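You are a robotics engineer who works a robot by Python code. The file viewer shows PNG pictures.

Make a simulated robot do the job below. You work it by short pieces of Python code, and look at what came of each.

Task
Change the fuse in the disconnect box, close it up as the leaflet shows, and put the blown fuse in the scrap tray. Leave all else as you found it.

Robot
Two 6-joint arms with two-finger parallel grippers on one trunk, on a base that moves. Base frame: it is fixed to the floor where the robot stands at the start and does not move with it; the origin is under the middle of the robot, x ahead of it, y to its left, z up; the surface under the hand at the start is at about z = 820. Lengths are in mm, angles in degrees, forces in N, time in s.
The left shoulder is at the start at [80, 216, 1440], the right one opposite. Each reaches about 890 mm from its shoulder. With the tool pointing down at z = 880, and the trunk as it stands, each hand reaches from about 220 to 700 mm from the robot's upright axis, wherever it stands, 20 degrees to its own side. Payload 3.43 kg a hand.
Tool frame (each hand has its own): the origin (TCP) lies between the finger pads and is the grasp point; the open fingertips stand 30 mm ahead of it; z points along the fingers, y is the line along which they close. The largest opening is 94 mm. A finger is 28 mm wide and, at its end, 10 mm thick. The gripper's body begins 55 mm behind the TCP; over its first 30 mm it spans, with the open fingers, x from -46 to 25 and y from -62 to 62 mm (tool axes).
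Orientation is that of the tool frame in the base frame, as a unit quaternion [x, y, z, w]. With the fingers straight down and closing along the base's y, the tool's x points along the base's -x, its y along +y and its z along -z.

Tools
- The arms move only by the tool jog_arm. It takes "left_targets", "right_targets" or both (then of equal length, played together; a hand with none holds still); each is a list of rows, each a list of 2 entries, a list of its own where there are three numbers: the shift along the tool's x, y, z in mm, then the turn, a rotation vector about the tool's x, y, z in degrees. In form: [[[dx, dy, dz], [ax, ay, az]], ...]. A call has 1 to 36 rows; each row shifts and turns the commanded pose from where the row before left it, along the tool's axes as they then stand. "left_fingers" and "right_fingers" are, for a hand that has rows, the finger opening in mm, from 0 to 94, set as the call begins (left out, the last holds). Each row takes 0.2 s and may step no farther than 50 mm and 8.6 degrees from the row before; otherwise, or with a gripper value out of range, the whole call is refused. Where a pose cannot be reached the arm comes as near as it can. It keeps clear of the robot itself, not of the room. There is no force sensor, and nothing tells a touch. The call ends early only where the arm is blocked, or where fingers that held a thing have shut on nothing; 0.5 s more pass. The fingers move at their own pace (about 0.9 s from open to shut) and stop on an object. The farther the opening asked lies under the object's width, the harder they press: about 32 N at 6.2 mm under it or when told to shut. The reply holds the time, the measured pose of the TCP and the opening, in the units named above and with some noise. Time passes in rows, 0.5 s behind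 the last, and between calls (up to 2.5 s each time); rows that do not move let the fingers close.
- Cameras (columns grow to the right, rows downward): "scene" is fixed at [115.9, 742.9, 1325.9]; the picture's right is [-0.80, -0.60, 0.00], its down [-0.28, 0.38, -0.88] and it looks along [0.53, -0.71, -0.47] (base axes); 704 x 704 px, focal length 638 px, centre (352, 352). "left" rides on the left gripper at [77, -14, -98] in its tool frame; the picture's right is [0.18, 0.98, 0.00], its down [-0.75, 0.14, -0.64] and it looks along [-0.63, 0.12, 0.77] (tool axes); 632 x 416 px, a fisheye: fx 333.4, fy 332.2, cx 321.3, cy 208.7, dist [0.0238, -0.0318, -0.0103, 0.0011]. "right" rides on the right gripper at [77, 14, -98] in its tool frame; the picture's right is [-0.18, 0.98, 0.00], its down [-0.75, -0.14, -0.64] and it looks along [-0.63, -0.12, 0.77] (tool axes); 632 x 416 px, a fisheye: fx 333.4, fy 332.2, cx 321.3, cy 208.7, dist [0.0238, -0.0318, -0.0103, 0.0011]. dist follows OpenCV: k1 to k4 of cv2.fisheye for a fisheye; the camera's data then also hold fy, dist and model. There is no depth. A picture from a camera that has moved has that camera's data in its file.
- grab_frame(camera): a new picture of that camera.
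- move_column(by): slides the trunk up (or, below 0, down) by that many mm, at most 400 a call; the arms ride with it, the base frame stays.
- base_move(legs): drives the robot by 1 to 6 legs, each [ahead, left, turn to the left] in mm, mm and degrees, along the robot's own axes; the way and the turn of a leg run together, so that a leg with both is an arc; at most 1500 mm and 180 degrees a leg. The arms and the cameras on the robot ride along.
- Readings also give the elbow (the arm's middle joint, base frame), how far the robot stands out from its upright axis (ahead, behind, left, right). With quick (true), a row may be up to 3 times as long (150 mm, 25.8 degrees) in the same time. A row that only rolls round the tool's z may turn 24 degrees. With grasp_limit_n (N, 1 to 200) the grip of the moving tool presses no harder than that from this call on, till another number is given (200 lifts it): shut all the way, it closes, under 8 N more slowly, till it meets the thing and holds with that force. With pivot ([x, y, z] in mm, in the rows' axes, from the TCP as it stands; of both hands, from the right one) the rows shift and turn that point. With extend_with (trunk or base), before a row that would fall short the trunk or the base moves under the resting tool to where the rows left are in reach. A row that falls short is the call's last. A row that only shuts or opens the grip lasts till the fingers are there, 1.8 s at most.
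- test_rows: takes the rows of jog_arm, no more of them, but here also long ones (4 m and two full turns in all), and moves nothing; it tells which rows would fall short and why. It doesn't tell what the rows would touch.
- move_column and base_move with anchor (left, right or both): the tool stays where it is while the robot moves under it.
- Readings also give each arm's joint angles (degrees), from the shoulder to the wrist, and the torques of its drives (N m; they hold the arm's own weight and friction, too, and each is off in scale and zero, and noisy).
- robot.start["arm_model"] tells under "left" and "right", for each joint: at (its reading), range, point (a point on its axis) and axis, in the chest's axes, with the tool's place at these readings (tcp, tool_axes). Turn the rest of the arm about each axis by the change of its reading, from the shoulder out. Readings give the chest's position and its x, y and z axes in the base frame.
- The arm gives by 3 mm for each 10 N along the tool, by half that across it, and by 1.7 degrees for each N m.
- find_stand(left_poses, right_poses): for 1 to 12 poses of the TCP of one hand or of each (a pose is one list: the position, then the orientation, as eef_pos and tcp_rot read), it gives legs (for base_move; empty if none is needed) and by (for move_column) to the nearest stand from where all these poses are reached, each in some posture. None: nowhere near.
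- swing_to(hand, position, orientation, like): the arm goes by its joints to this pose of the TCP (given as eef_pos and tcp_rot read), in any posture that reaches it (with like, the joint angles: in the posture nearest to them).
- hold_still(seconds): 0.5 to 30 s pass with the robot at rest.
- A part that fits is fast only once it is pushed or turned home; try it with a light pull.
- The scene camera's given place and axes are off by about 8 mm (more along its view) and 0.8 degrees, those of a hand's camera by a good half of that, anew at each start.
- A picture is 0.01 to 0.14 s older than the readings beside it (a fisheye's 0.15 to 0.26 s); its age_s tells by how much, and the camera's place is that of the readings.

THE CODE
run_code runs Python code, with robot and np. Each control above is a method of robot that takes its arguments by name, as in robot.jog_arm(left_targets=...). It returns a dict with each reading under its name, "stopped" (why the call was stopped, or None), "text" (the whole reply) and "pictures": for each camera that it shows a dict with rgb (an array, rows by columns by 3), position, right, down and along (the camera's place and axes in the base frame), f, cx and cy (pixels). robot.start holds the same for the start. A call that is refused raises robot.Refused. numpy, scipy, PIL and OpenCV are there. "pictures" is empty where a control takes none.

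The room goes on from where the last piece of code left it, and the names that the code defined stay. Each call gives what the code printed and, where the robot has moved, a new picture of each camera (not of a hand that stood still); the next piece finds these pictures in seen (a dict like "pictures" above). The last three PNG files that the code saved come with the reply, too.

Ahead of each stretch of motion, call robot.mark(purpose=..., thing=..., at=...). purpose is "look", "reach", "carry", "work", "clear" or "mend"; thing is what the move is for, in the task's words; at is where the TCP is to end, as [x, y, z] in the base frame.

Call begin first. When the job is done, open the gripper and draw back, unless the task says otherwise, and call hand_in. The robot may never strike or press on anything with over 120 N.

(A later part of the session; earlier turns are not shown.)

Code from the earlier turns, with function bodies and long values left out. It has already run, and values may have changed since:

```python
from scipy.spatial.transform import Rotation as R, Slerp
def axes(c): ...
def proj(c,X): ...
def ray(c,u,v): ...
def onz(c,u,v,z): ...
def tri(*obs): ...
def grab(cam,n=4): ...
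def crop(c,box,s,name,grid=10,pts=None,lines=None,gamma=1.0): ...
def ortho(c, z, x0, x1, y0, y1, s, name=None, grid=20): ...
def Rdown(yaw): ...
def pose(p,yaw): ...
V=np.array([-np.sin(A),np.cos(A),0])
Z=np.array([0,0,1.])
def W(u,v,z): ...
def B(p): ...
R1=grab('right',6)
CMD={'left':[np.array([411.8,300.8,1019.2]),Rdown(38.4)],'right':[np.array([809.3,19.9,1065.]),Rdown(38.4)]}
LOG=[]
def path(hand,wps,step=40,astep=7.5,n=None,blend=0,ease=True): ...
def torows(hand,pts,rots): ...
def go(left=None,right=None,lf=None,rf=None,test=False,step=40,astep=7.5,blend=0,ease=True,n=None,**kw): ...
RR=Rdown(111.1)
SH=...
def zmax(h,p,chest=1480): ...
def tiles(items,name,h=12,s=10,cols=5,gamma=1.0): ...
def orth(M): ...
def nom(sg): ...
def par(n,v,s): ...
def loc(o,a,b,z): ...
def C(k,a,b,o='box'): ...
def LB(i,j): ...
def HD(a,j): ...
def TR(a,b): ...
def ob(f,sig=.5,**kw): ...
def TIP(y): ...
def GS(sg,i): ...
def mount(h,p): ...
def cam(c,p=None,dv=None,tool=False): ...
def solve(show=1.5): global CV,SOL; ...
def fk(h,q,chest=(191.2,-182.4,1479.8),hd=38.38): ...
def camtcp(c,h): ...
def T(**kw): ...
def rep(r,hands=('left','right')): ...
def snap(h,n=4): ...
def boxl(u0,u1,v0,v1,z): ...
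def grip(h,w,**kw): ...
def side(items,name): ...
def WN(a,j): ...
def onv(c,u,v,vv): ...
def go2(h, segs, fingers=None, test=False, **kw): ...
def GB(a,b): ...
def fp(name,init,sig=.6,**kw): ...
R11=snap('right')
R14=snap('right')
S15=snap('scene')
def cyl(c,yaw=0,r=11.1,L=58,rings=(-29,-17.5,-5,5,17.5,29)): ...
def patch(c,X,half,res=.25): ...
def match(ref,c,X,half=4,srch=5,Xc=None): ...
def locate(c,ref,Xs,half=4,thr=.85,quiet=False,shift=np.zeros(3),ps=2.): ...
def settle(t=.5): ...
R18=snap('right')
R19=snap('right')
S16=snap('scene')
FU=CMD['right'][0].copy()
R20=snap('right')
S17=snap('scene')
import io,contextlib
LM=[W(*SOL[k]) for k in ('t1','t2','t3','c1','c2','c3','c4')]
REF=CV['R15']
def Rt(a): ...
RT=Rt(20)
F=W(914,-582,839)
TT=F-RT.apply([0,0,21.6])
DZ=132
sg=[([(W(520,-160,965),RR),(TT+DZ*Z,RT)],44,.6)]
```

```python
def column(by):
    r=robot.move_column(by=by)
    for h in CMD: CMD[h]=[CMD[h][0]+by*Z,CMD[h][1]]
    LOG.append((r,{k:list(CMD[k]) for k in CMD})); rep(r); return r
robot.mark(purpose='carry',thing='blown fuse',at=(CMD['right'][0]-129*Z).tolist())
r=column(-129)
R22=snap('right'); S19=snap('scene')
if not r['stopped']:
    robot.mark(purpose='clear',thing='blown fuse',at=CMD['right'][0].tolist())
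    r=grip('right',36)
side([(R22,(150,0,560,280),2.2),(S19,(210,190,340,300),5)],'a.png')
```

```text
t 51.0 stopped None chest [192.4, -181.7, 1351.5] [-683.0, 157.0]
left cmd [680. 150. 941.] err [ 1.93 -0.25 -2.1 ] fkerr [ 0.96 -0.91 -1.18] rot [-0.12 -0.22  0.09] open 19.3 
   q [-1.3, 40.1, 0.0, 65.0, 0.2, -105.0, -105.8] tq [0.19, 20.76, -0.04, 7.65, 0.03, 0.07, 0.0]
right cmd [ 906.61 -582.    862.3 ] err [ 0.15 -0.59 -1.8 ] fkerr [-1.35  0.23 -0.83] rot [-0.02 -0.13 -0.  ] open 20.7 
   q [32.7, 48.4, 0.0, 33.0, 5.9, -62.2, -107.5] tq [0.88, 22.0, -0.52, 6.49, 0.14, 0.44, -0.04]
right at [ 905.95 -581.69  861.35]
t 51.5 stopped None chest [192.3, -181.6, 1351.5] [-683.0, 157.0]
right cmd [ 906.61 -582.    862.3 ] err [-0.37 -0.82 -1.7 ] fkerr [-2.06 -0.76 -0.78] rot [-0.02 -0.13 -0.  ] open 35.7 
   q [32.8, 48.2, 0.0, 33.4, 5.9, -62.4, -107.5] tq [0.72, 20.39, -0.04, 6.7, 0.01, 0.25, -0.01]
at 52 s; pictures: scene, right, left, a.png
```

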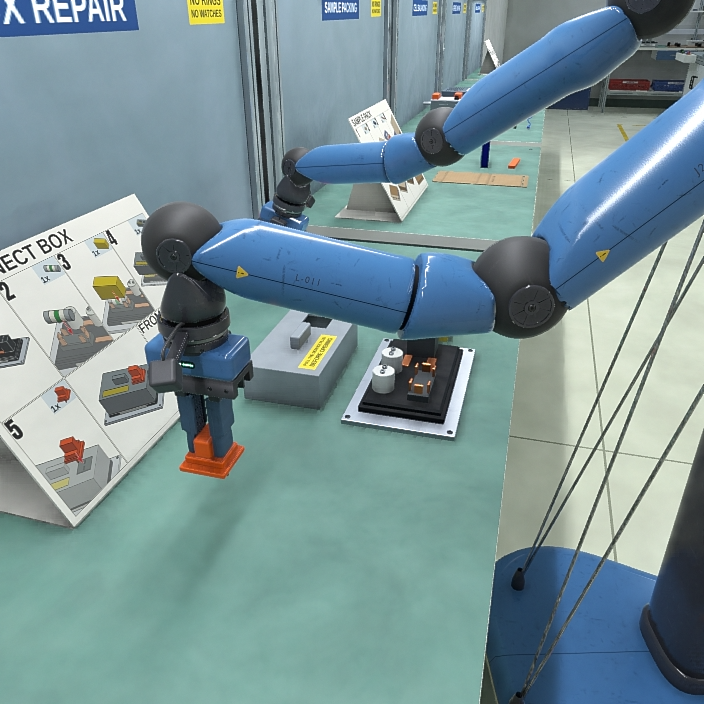

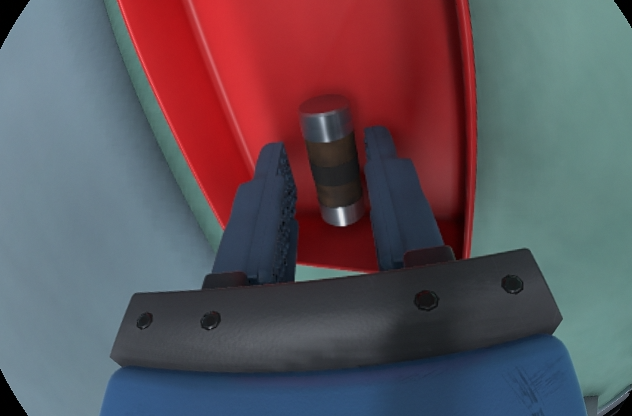

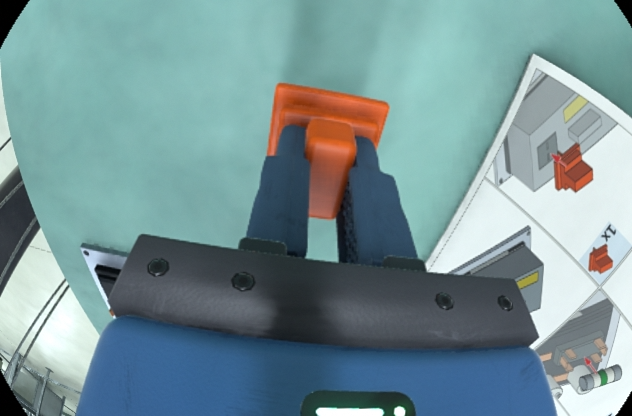

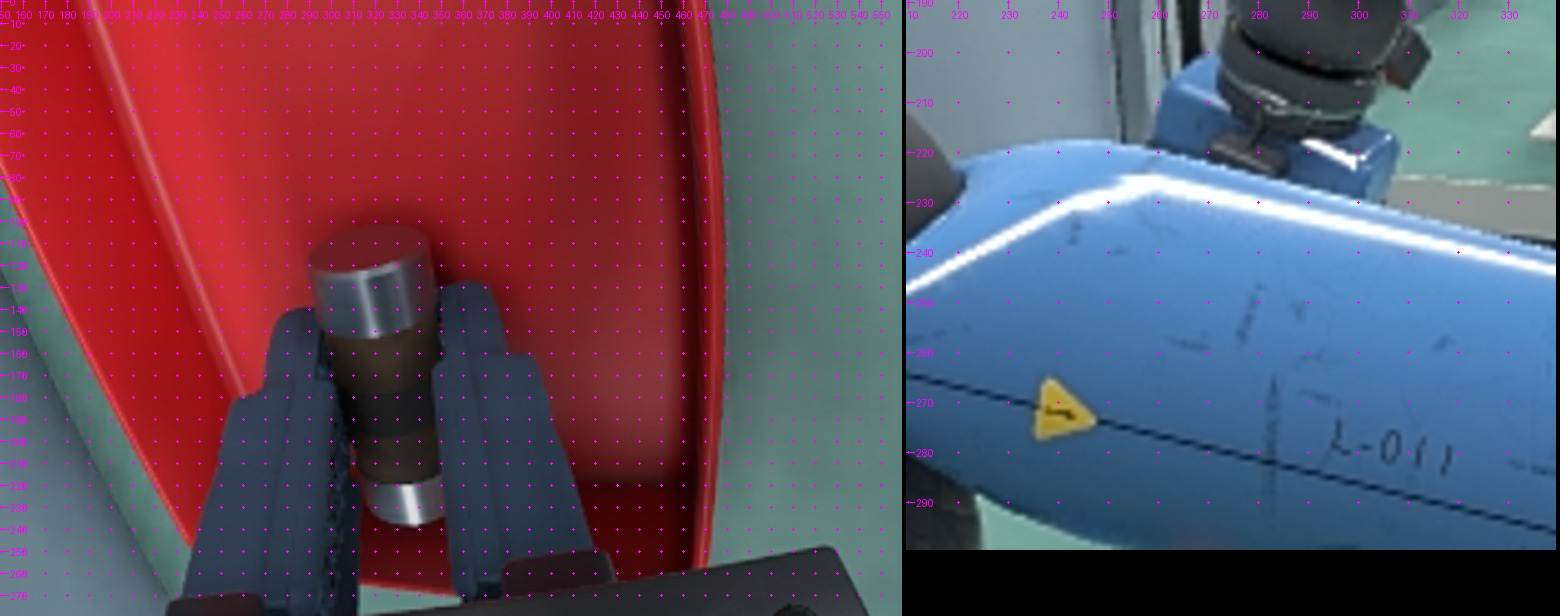

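```python
robot.mark(purpose='clear',thing='blown fuse',at=(CMD['right'][0]+129*Z).tolist())
r=column(129)
R23=snap('right')
NA=W(625.6,-455.9,892)
sg=[([(W(640,-462,925),RR),(NA+8*Z,RR)],42,.6),([(NA,RR)],8,0)]
if go2('right',sg,test=True):
    robot.mark(purpose='reach',thing='new fuse',at=NA.tolist())
    r=go2('right',sg,fingers=40)
    R24=snap('right'); S20=snap('scene')
    side([(R23,(250,0,500,200),3),(R24,(230,20,430,230),4,dict(lines=cyl(W(625.6,-455.9,835.4))))],'a.png')
```

```text
t 53.6 stopped None chest [192.5, -181.8, 1480.5] [-812.0, 28.0]
left cmd [ 680.  150. 1070.] err [ 0.95 -0.84 -2.8 ] fkerr [ 0.27 -1.11 -2.19] rot [-0.19 -0.13  0.09] open 19.3 
   q [-1.3, 40.0, 0.0, 65.0, 0.2, -105.0, -105.9] tq [0.09, 21.96, -0.17, 8.16, -0.01, -0.15, -0.04]
right cmd [ 906.61 -582.    991.3 ] err [ 0.39 -1.65 -2.  ] fkerr [-1.63 -0.91 -0.83] rot [-0.02 -0.13 -0.  ] open 35.7 
   q [32.8, 48.4, 0.0, 33.0, 5.9, -62.2, -107.5] tq [0.74, 20.54, -0.17, 6.81, -0.07, 0.24, -0.04]
right at [ 905.56 -582.75  990.17]
11 every row is in reach
t 56.2 stopped None chest [192.7, -181.9, 1480.6] [-812.0, 28.0]
right cmd [ 625.6 -455.9  892. ] err [-1.57  1.7   0.2 ] fkerr [-2.41  3.2   0.18] rot [ 0.06  0.32 -0.  ] open 39.8 
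   q [22.2, 2.6, 0.0, 90.0, 0.1, -92.8, -95.0] tq [0.51, 7.56, 0.05, 6.84, -0.05, -0.1, 0.03]
right at [ 623.28 -452.97  892.07]
at 56 s; pictures: scene, right, left, a.png
```

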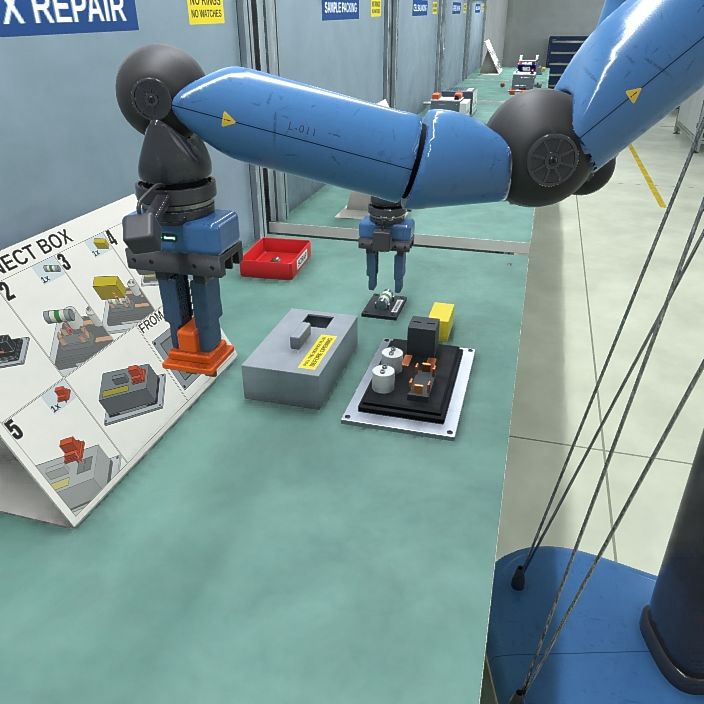

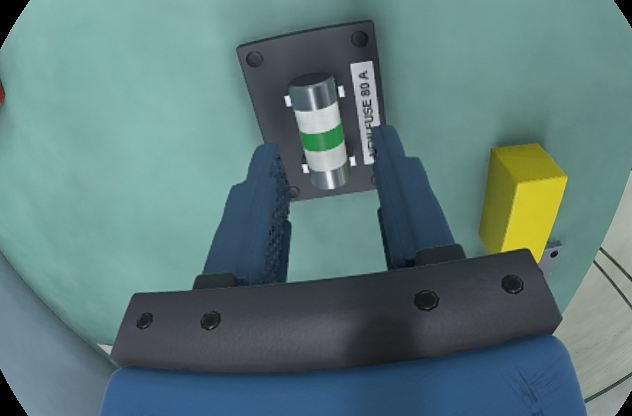

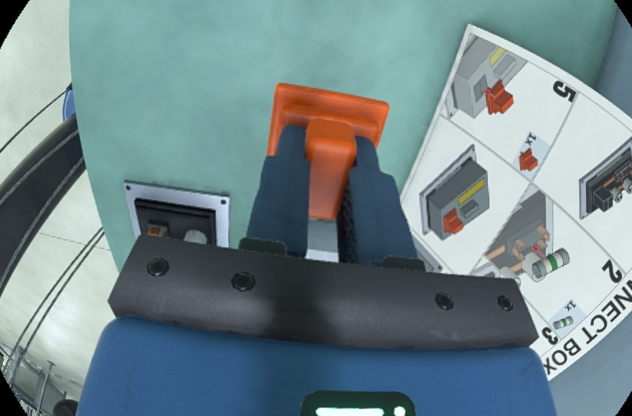

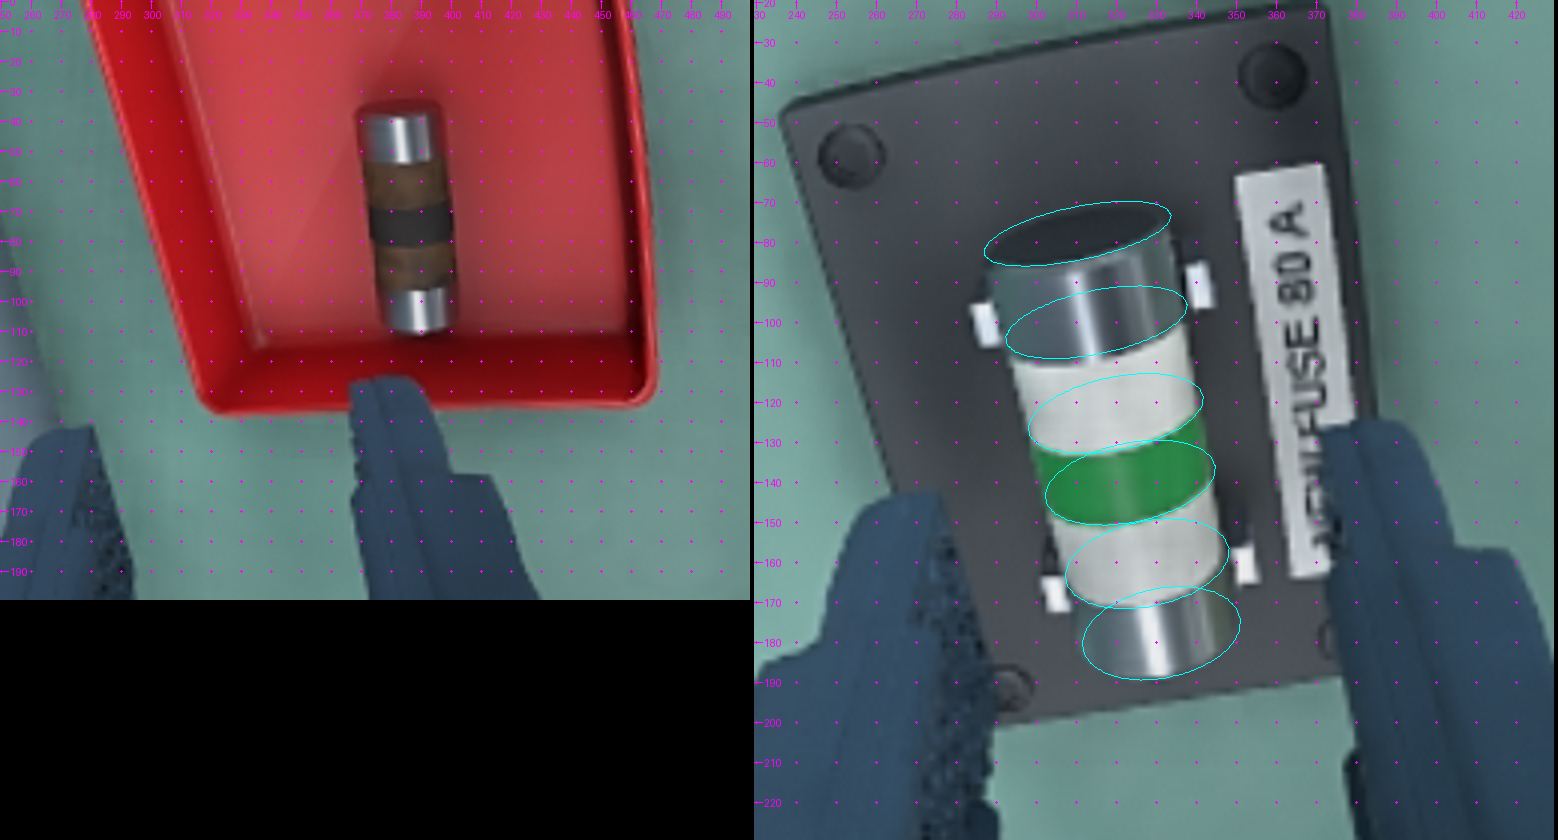

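```python
NT=W(625.6,-455.7,857.7); NC=NT-.7*W(-2.3,3,0)
robot.mark(purpose='reach',thing='new fuse',at=NT.tolist())
r=go2('right',[([(NC+4*Z,RR)],12,0),([(NC,RR)],4,0),([(NC,RR)],4,0)])
R25=snap('right')
SPL=[onz(R24,*uv,z) for uv,z in [((253.7,58.3),825),((359,38.5),825),((349.5,63.5),824.3),((371.5,60.3),824.3),((287.3,100.5),838),((340.5,90.5),838),((305,168),838),((352,160.5),838)]]
q25=locate(R25,R24,SPL,thr=.8)
side([(R18,(230,30,430,280),3.5),(R25,(230,30,430,280),3.5)],'a.png')
```

```text
t 57.4 stopped None chest [191.0, -181.7, 1480.1] [-812.0, 28.0]
right cmd [ 627.21 -457.8   857.7 ] err [-1.56  0.29 -0.5 ] fkerr [-1.29  0.57  0.16] rot [ 0.  0. -0.] open 39.9 
   q [22.8, 3.7, 0.0, 82.5, 0.0, -86.2, -95.6] tq [1.23, 7.06, -0.48, 5.32, -0.18, -0.09, -0.1]
right at [ 625.82 -457.34  857.82]
TCP by picture [ 625.79 -456.62  858.24] d [-0.03  0.72  0.42] [-0.   -0.01  0.02] n 7 / 8 res 0.7200000000000001
at 57 s; pictures: scene, right, a.png
```

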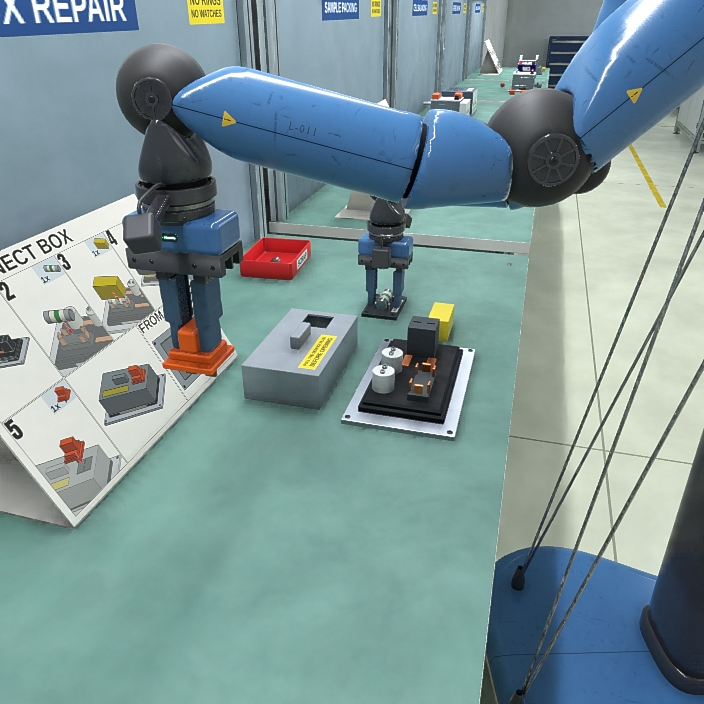

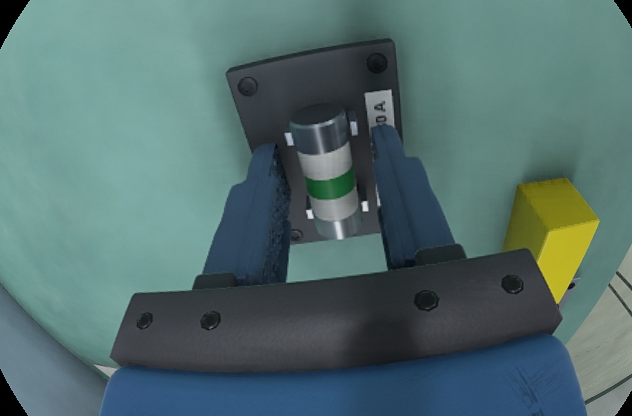

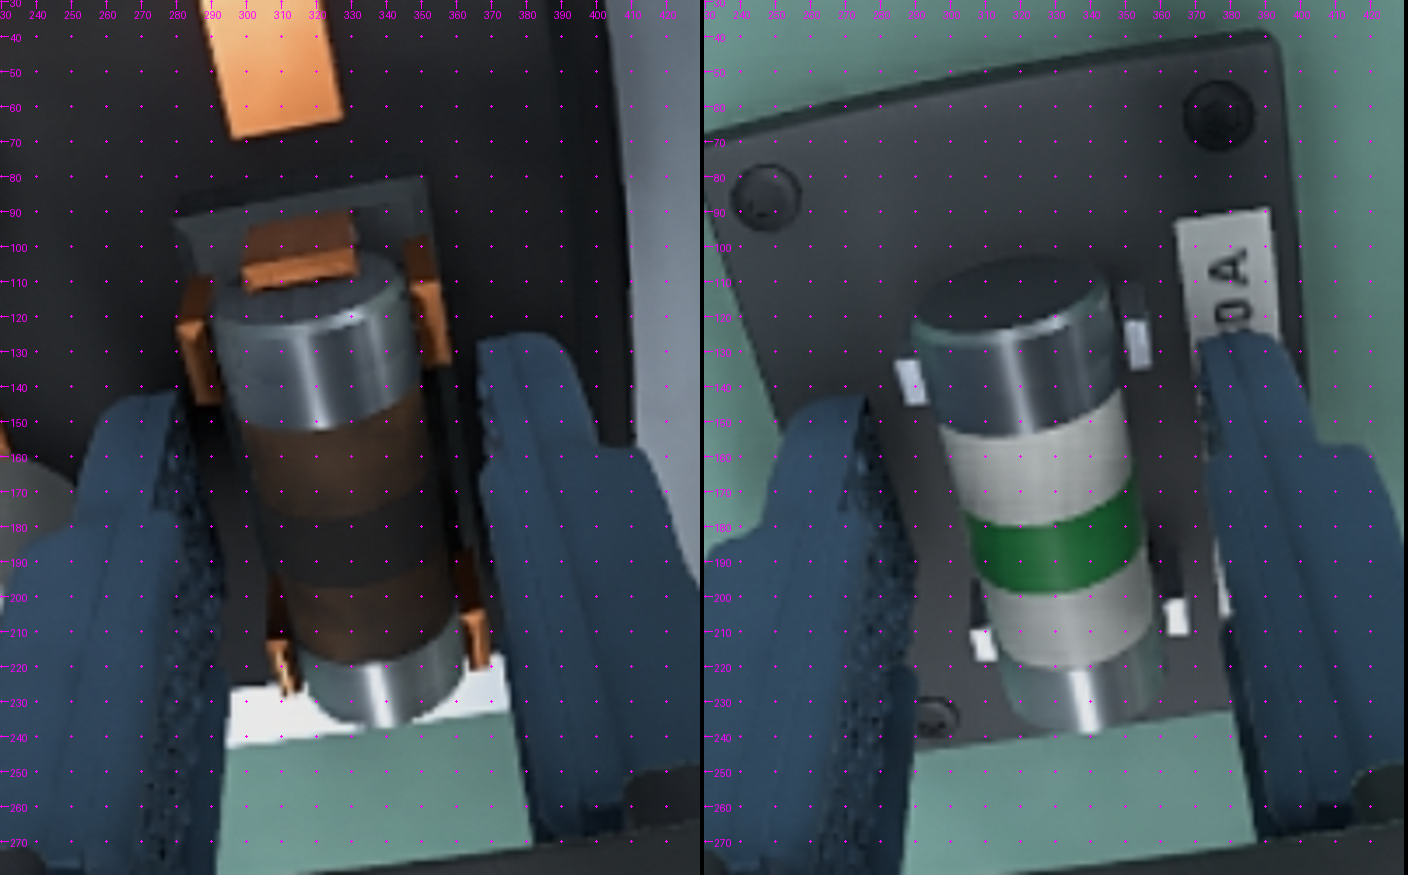

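```python
r=grip('right',0)
R26=snap('right')
if 19.5<r['right_opening']<22.5:
    FB=W(495.7,-137.3,909)
    robot.mark(purpose='carry',thing='new fuse',at=FB.tolist())
    r=go2('right',[([(NC+22*Z,RR)],11,0),([(NC+60*Z,RR),(W(590,-370,950),RR),(W(505,-160,946),RR),(FB+14*Z,RR)],36,.6),([(FB,RR)],5,0),([(FB,RR)],5,0)])
    R27=snap('right'); S21=snap('scene'); q27=locate(R27,REF,LM)
    side([(R19,(250,30,400,260),3.5),(R26,(250,30,400,260),3.5),(R27,(250,30,400,260),3.5)],'a.png'); side([(S21,(375,300,465,425),7)],'b.png')
```

```text
t 58.2 stopped None chest [190.7, -181.7, 1480.1] [-812.0, 28.0]
right cmd [ 627.21 -457.8   857.7 ] err [-1.61 -0.65  0.7 ] fkerr [-2.3   0.38  0.06] rot [ 0.16 -0.03 -0.  ] open 20.7 
   q [22.9, 3.6, 0.0, 82.6, 0.1, -86.3, -95.6] tq [0.84, 6.86, -0.24, 5.85, -0.12, 0.15, -0.04]
right at [ 625.28 -457.22  858.04]
t 62.7 stopped None chest [191.4, -181.5, 1480.1] [-812.0, 28.0]
right cmd [ 495.7 -137.3  909. ] err [-2.05 -0.88  0.1 ] fkerr [-1.47  0.37  0.92] rot [ 0.  0. -0.] open 20.7 
   q [-32.4, 2.5, 0.0, 93.3, 0.0, -95.7, -40.4] tq [0.64, 8.52, 0.13, 6.56, -0.1, -0.2, -0.05]
right at [ 494.19 -137.02  909.66]
TCP by picture [ 494.57 -137.05  908.  ] d [ 0.38 -0.03 -1.67] [ 0.04  0.02 -0.06] n 7 / 7 res 0.16000000000000003
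at 63 s; pictures: scene, right, a.png, b.png
```

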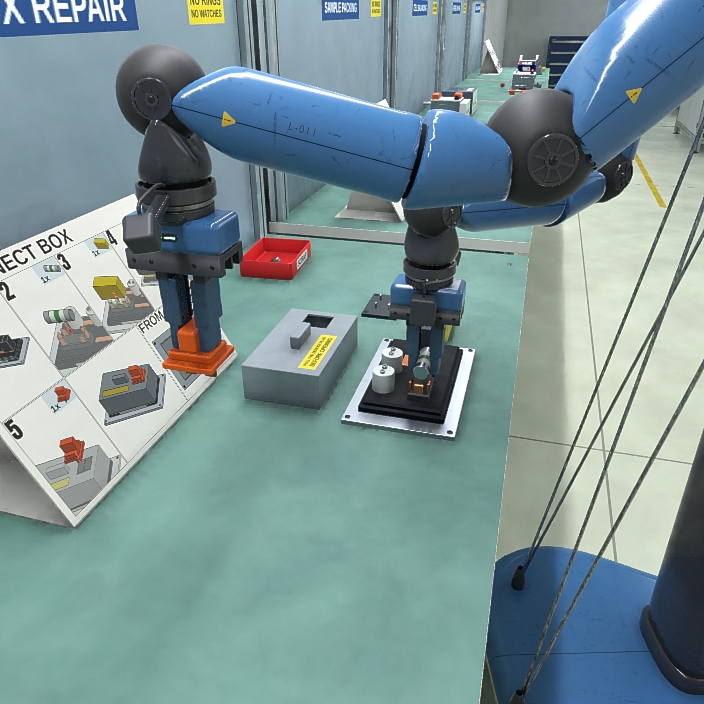

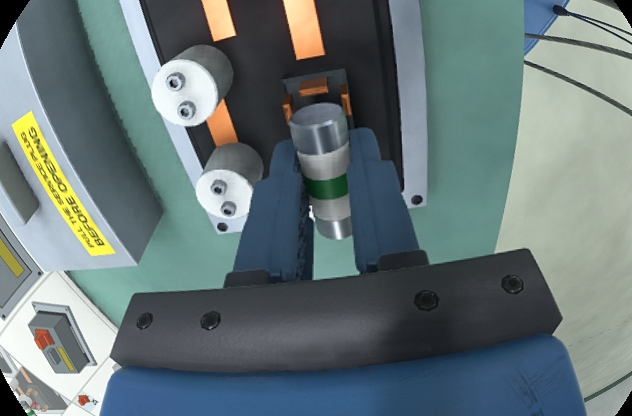

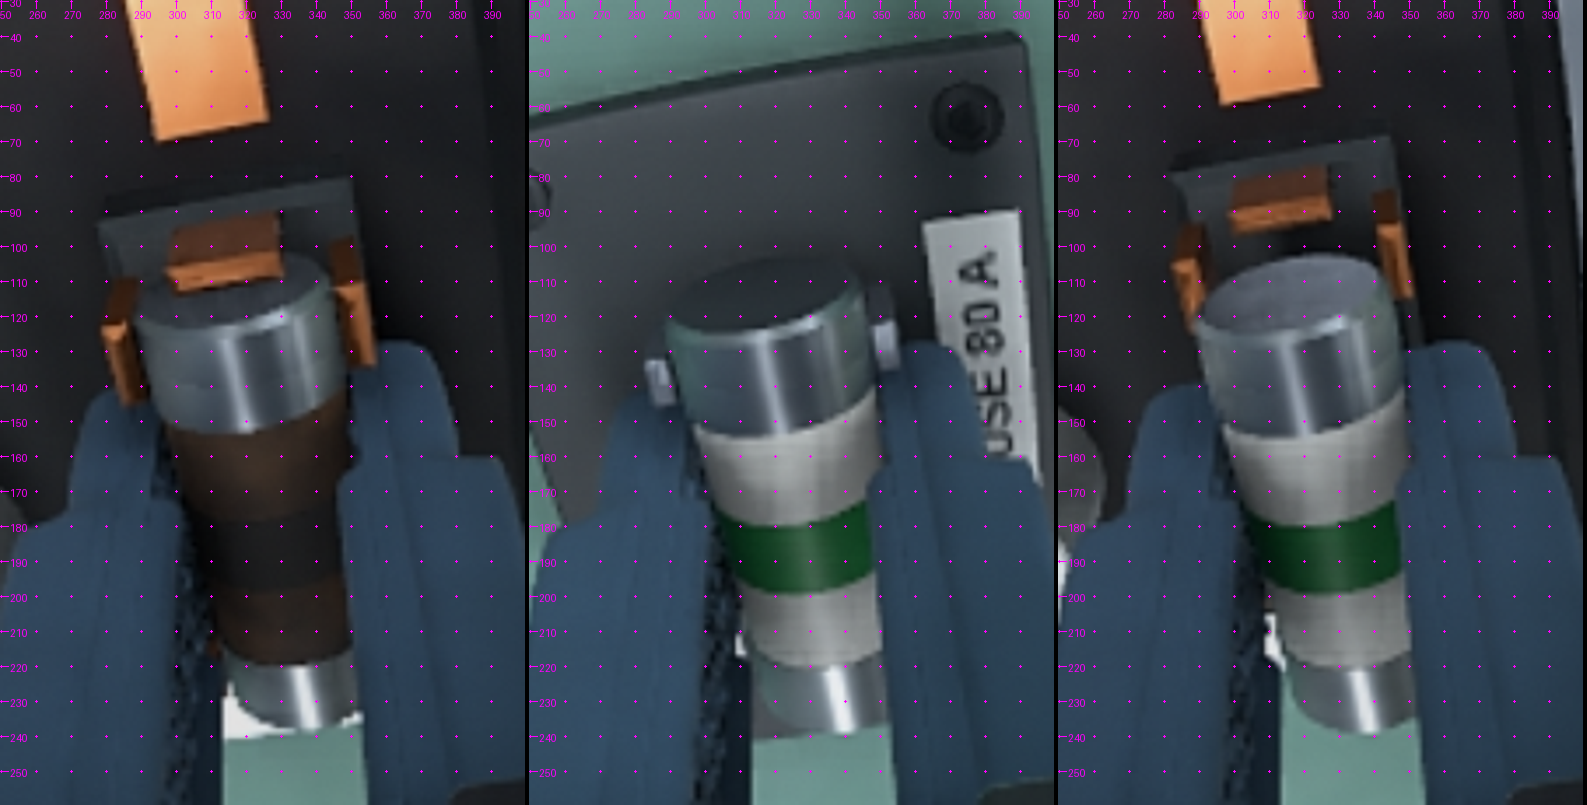

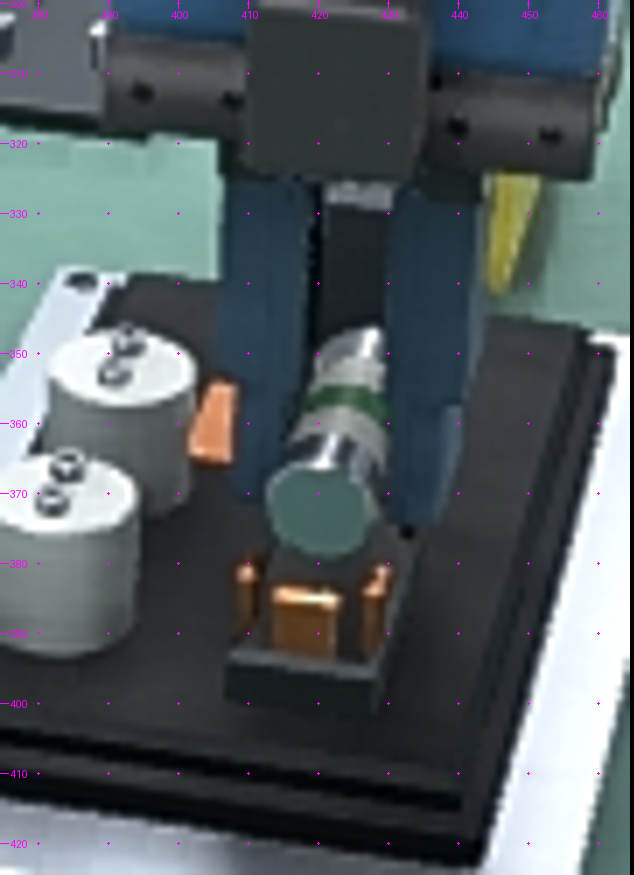

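```python
FS=FB+W(1.0,0,-20.4)
robot.mark(purpose='work',thing='new fuse',at=FS.tolist())
r=go2('right',[([(FS+15*Z,RR)],6,0),([(FS-5*Z,RR)],3.4,0),([(FS-5*Z,RR)],4,0)])
R28=snap('right'); S22=snap('scene'); q28=locate(R28,REF,LM)
side([(R19,(250,30,400,260),4),(R28,(250,30,400,260),4)],'a.png'); side([(S16,(385,330,455,410),9),(S22,(385,330,455,410),9)],'b.png')
```

```text
t 64.4 stopped None chest [190.3, -183.8, 1480.0] [-812.0, 28.0]
right cmd [ 496.7 -137.3  883.6] err [-0.37  0.23  6.1 ] fkerr [-0.56  0.59  4.41] rot [ 0.06 -0.09 -0.  ] open 20.7 
   q [-32.2, 2.9, 0.0, 88.9, 0.0, -91.7, -40.5] tq [0.67, 3.88, -0.58, 2.74, -0.03, -0.14, -0.12]
right at [ 496.12 -136.9   888.46]
TCP by picture [ 495.49 -137.24  887.66] d [-0.63 -0.34 -0.79] [ 0.04  0.03 -0.07] n 7 / 7 res 0.16000000000000003
at 64 s; pictures: scene, right, a.png, b.png
```

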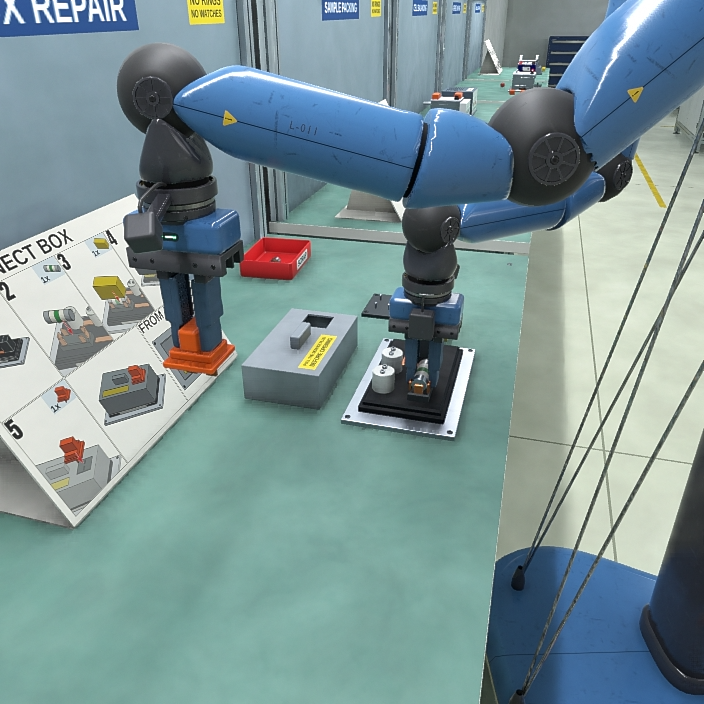

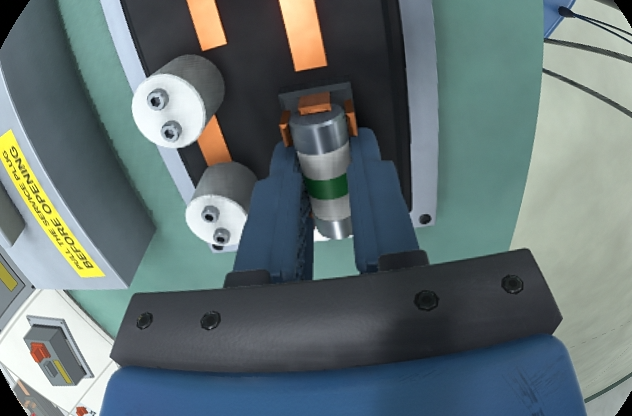

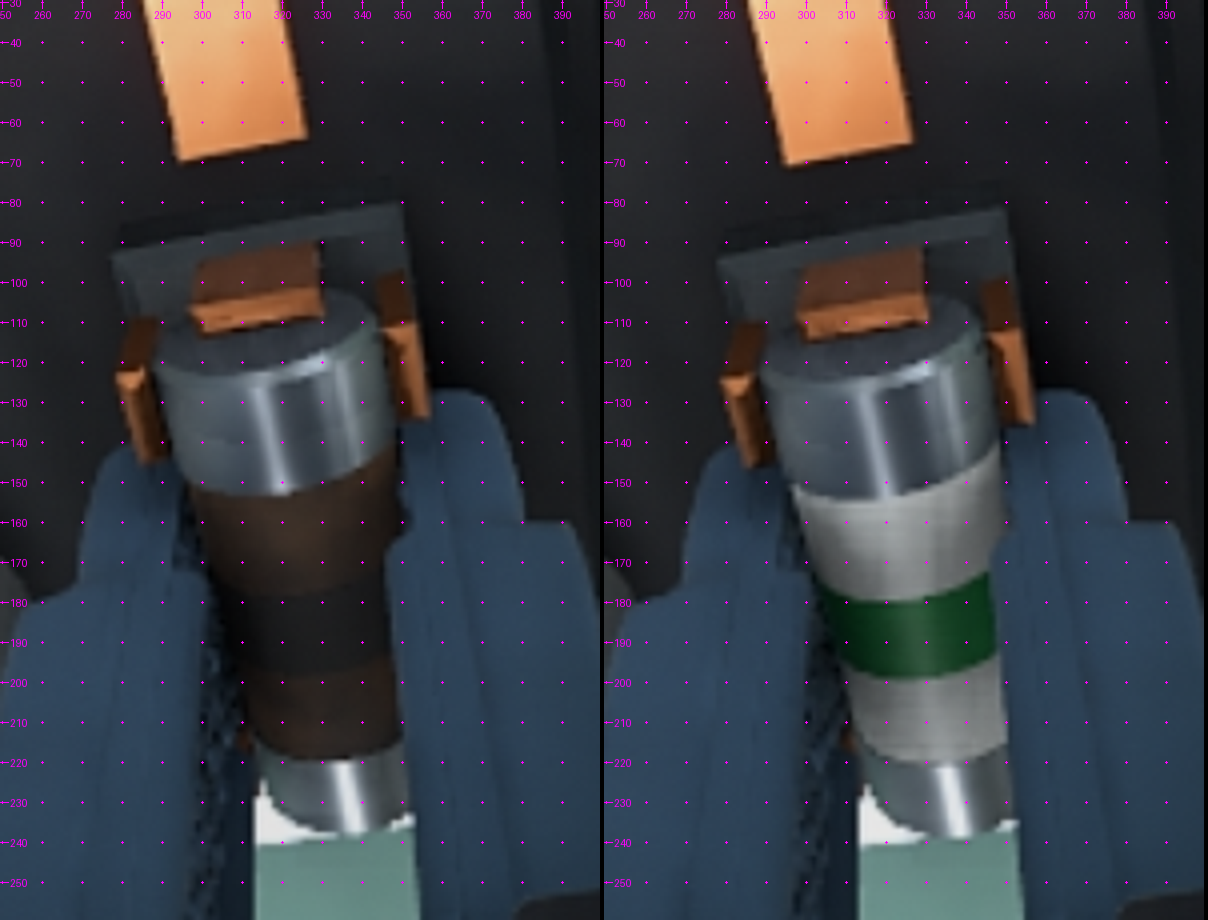

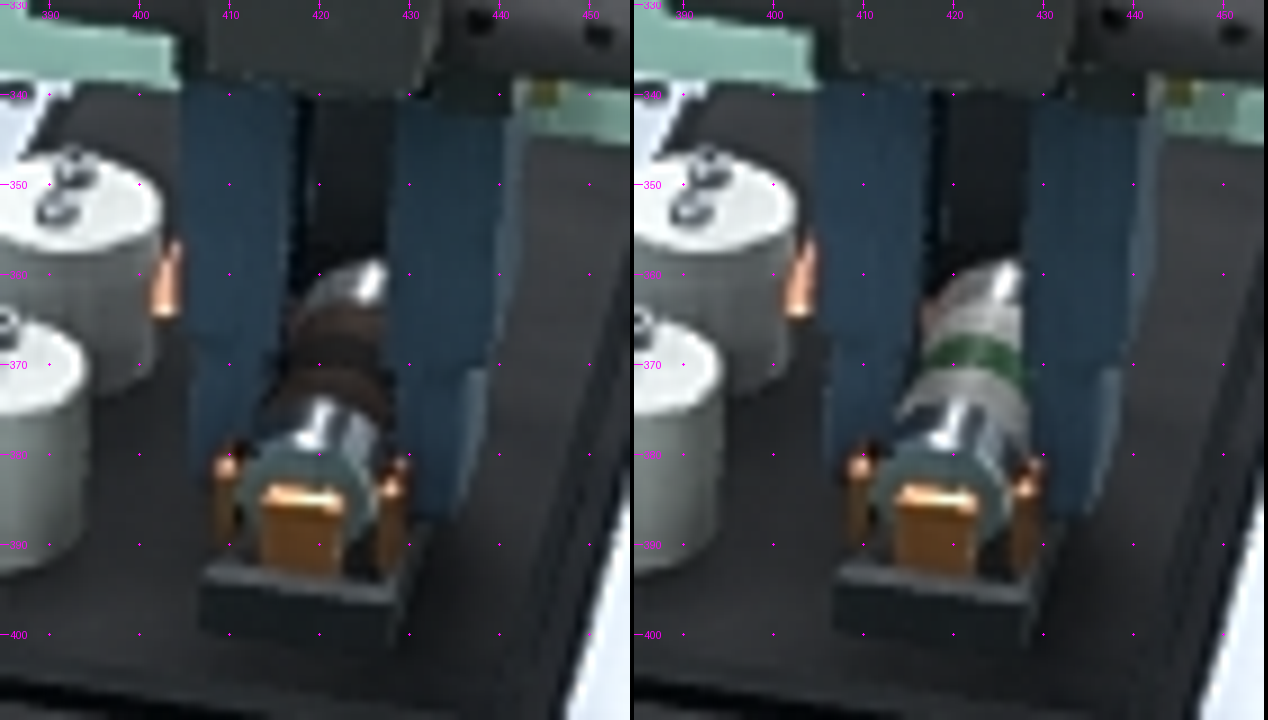

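```python
robot.mark(purpose='work',thing='new fuse',at=FS.tolist())
r=go2('right',[([(FS+1.6*Z,RR)],2.3,0)]); r=settle(); rep(r,['right'])
R29=snap('right'); S23=snap('scene'); q29=locate(R29,REF,LM)
side([(R28,(250,30,400,260),4),(R29,(250,30,400,260),4)],'a.png'); side([(S22,(385,330,455,410),9),(S23,(385,330,455,410),9)],'b.png')
```

```text
t 65.2 stopped None chest [192.8, -181.9, 1480.5] [-812.0, 28.0]
right cmd [ 496.7 -137.3  890.2] err [-0.33  0.32 -0.5 ] fkerr [-1.32 -0.29 -1.27] rot [ 0.16 -0.03 -0.  ] open 20.7 
   q [-32.2, 2.7, 0.0, 89.3, 0.0, -91.9, -40.5] tq [2.84, 8.5, -0.16, 7.38, -1.1, -0.29, -0.05]
t 65.7 stopped None chest [191.3, -181.5, 1479.9] [-812.0, 28.0]
right cmd [ 496.7 -137.3  890.2] err [-0.33  0.32 -0.5 ] fkerr [-0.82 -0.72 -1.27] rot [ 0.16 -0.03 -0.  ] open 20.7 
   q [-32.1, 2.7, 0.0, 89.3, 0.0, -91.9, -40.5] tq [1.07, 8.89, -0.11, 6.91, -0.65, -0.31, -0.01]
right at [ 495.97 -137.66  889.02]
TCP by picture [ 495.51 -137.24  887.66] d [-0.46  0.42 -1.36] [ 0.03  0.02 -0.04] n 7 / 7 res 0.12
at 66 s; pictures: scene, a.png, b.png
```

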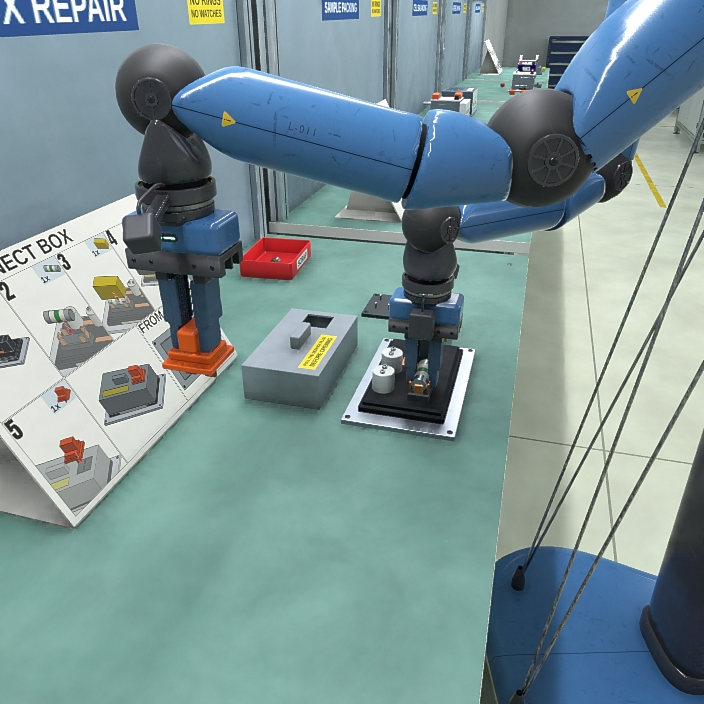

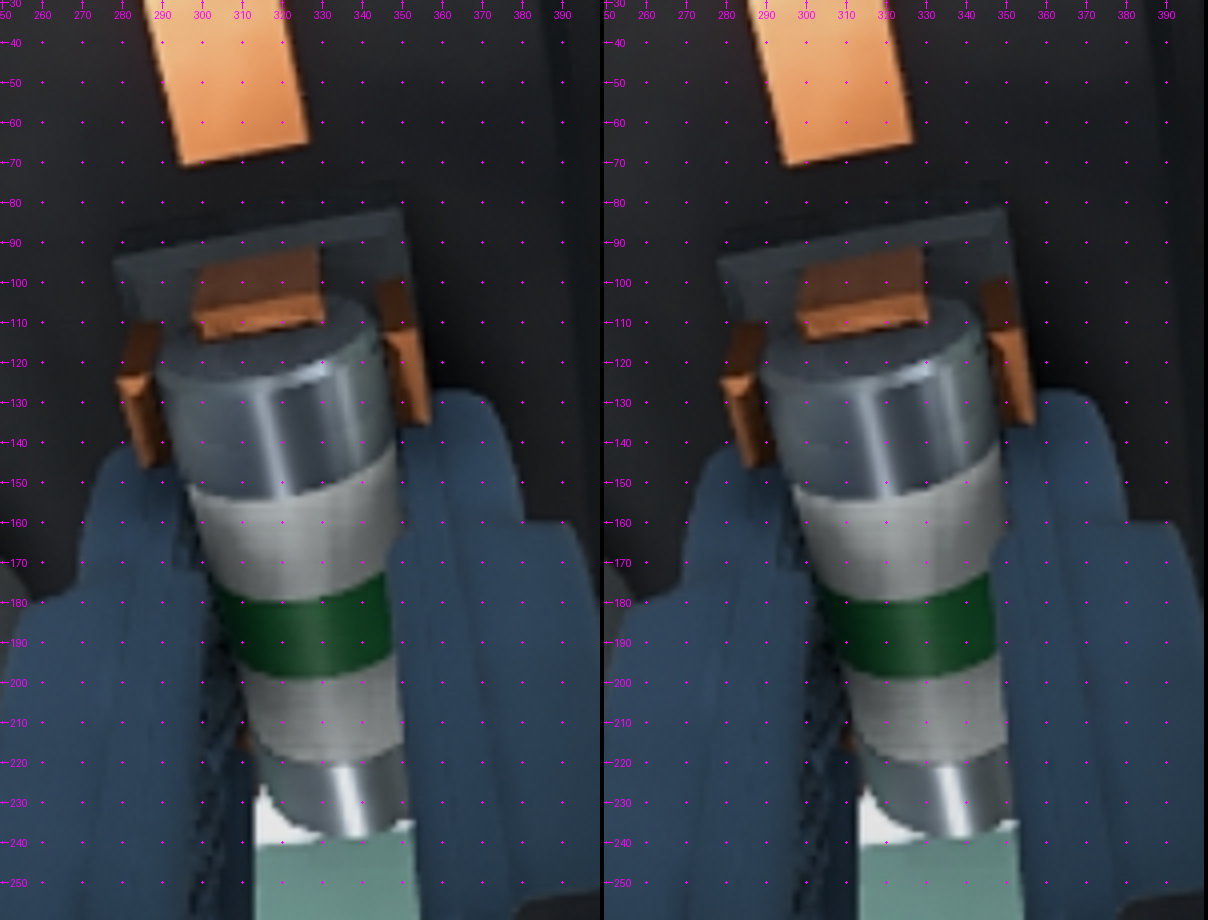

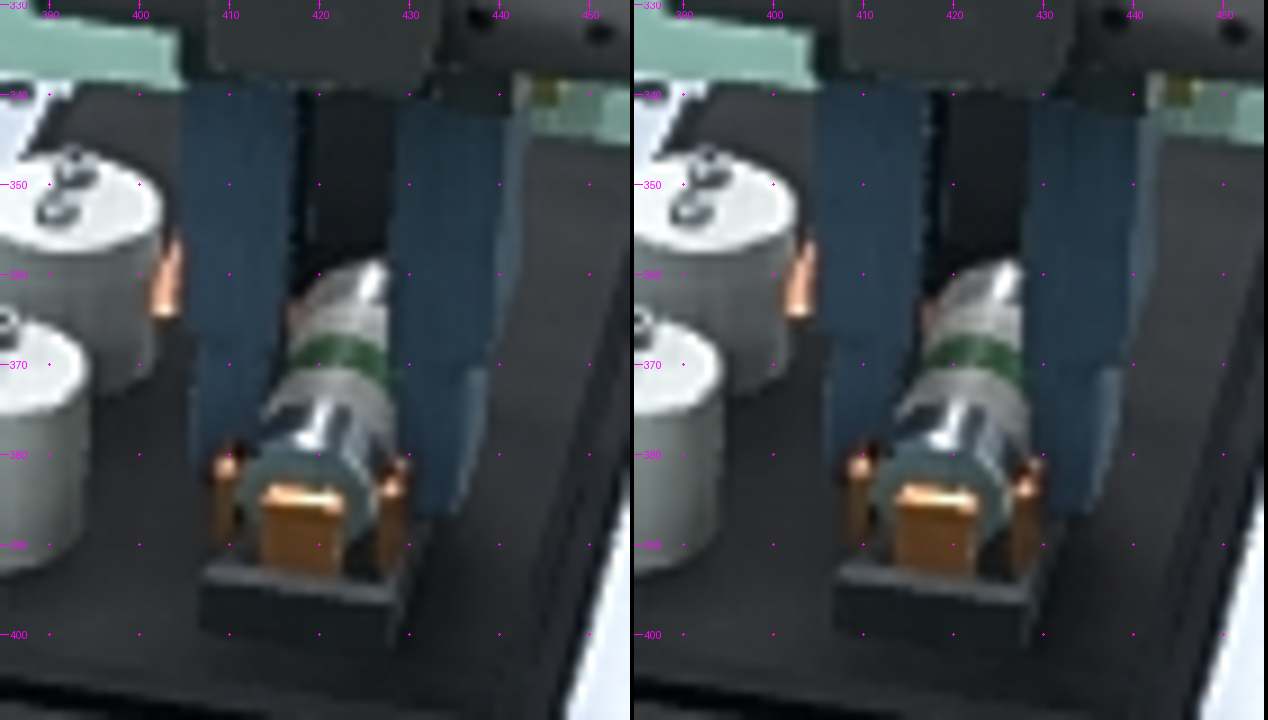

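```python
r=go2('right',[([(FS+2.7*Z,RR)],2.3,0),([(FS+2.7*Z,RR)],2.3,0)]); r=settle(); rep(r,['right'])
R30=snap('right'); q30=locate(R30,REF,LM)
```

```text
t 66.3 stopped None chest [191.8, -181.7, 1479.7] [-812.0, 28.0]
right cmd [ 496.7 -137.3  891.3] err [-0.33  0.32 -1.6 ] fkerr [-1.47 -0.46 -1.91] rot [ 0.16 -0.03 -0.  ] open 20.7 
   q [-32.2, 2.6, 0.0, 89.5, 0.0, -91.9, -40.5] tq [0.97, 8.13, -0.22, 7.53, -0.65, -0.52, -0.05]
t 66.8 stopped None chest [191.5, -181.9, 1479.8] [-812.0, 28.0]
right cmd [ 496.7 -137.3  891.3] err [-0.33  0.32 -1.6 ] fkerr [-1.73 -0.77 -2.47] rot [ 0.16 -0.03 -0.  ] open 20.7 
   q [-32.2, 2.6, 0.0, 89.4, 0.0, -91.9, -40.5] tq [1.16, 7.75, -0.2, 7.76, -0.5, -0.76, -0.02]
right at [ 495.43 -137.69  888.95]
TCP by picture [ 495.5  -137.25  887.65] d [ 0.07  0.44 -1.3 ] [ 0.04  0.03 -0.06] n 7 / 7 res 0.16000000000000003
at 67 s; pictures: scene
```

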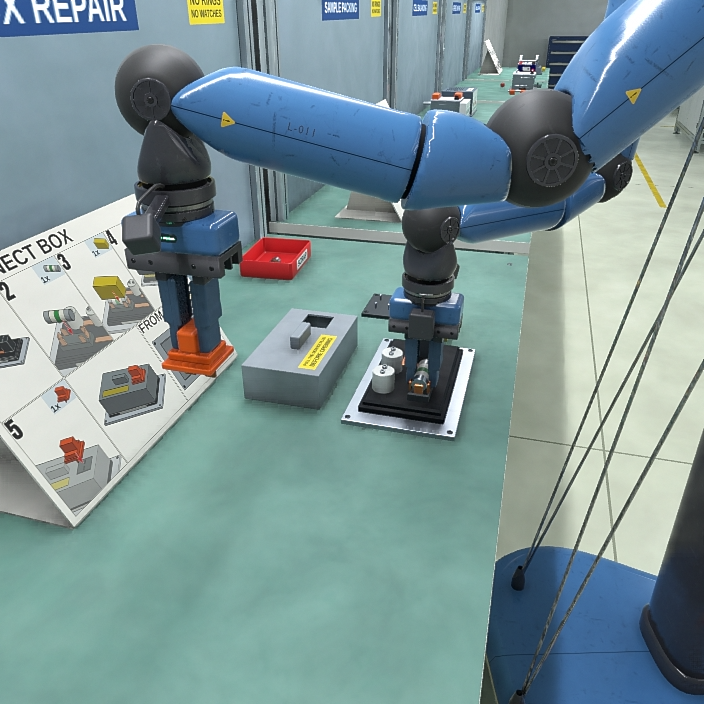

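```python
robot.mark(purpose='clear',thing='new fuse',at=(FS+30*Z).tolist())
r=grip('right',47)
R31=snap('right')
GB2=W(506.2,-384,898)
robot.mark(purpose='reach',thing='yellow fuse guard',at=GB2.tolist())
r=go2('right',[([(FS+36*Z,RR),(W(497,-170,947),RR),(W(505,-355,945),RR),(GB2+10*Z,RR)],36,.5),([(GB2,RR)],6,0),([(GB2,RR)],6,0)])
R32=snap('right'); S24=snap('scene')
# guard corners in the tool frame, from the first grasp
def TL(c,X): return c['cmd'][1].inv().apply(np.array(X)-c.get('tcp',c['cmd'][0]))
Q11=locate(R11,REF,LM)
GT=[C('gt',a,b,'gd')(SOL) for a,b in ((1,1),(-1,1),(1,-1),(-1,-1))]+[GB(1,-1)(SOL),GB(-1,-1)(SOL)]
GTt=TL(Q11,GT); print(GTt)
c14=cam(R14); G14=c14['cmd'][0]+c14['cmd'][1].apply(GTt)
q32=locate(R32,c14,G14,half=3,thr=.8); print('want',B(c14['cmd'][0]))
side([(R31,(250,30,400,260),4),(q32,(230,30,430,260),4,dict(pts=G14))],'a.png'); side([(S15,(385,330,455,410),9),(S24,(385,330,455,410),9)],'b.png')
```

```text
t 67.5 stopped None chest [190.5, -182.0, 1480.6] [-812.0, 28.0]
right cmd [ 496.7 -137.3  891.3] err [-1.5  -2.44 -0.6 ] fkerr [-1.56 -1.57 -0.89] rot [ 0.16 -0.03 -0.16] open 46.4 
   q [-32.1, 2.5, 0.0, 89.8, 0.0, -92.2, -40.6] tq [0.71, 9.03, -0.07, 7.04, 0.04, -0.09, -0.01]
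right at [ 495.17 -138.97  890.43]
t 70.4 stopped None chest [192.3, -182.4, 1480.8] [-812.0, 28.0]
right cmd [ 506.2 -384.   898. ] err [-5.   -0.73 -1.8 ] fkerr [-4.34 -0.17 -0.7 ] rot [ 0.16 -0.03 -0.  ] open 46.4 
   q [8.9, -16.5, 0.0, 109.6, 0.1, -93.1, -81.6] tq [0.46, 2.06, 0.15, 7.06, -0.05, -0.03, -0.01]
right at [ 502.07 -384.1   897.18]
TCP by picture [ 494.78 -137.15  892.11] d [ 0.13  0.22 -0.81] [ 0.04  0.04 -0.15] n 7 / 7 res 0.6400000000000001
[[-38.91 -19.32  10.11]
 [-38.97  17.4   10.06]
 [ 37.73 -19.19  10.11]
 [ 37.67  17.52  10.05]
 [ 37.73 -19.14  48.59]
 [ 37.68  17.58  48.54]]
TCP by picture [ 502.86 -384.19  897.32] d [ 0.79 -0.09  0.15] [-0.    0.06 -0.06] n 4 / 6 res 0.4
want [ 505.37 -383.76  866.46]
at 70 s; pictures: scene, right, a.png, b.png
```

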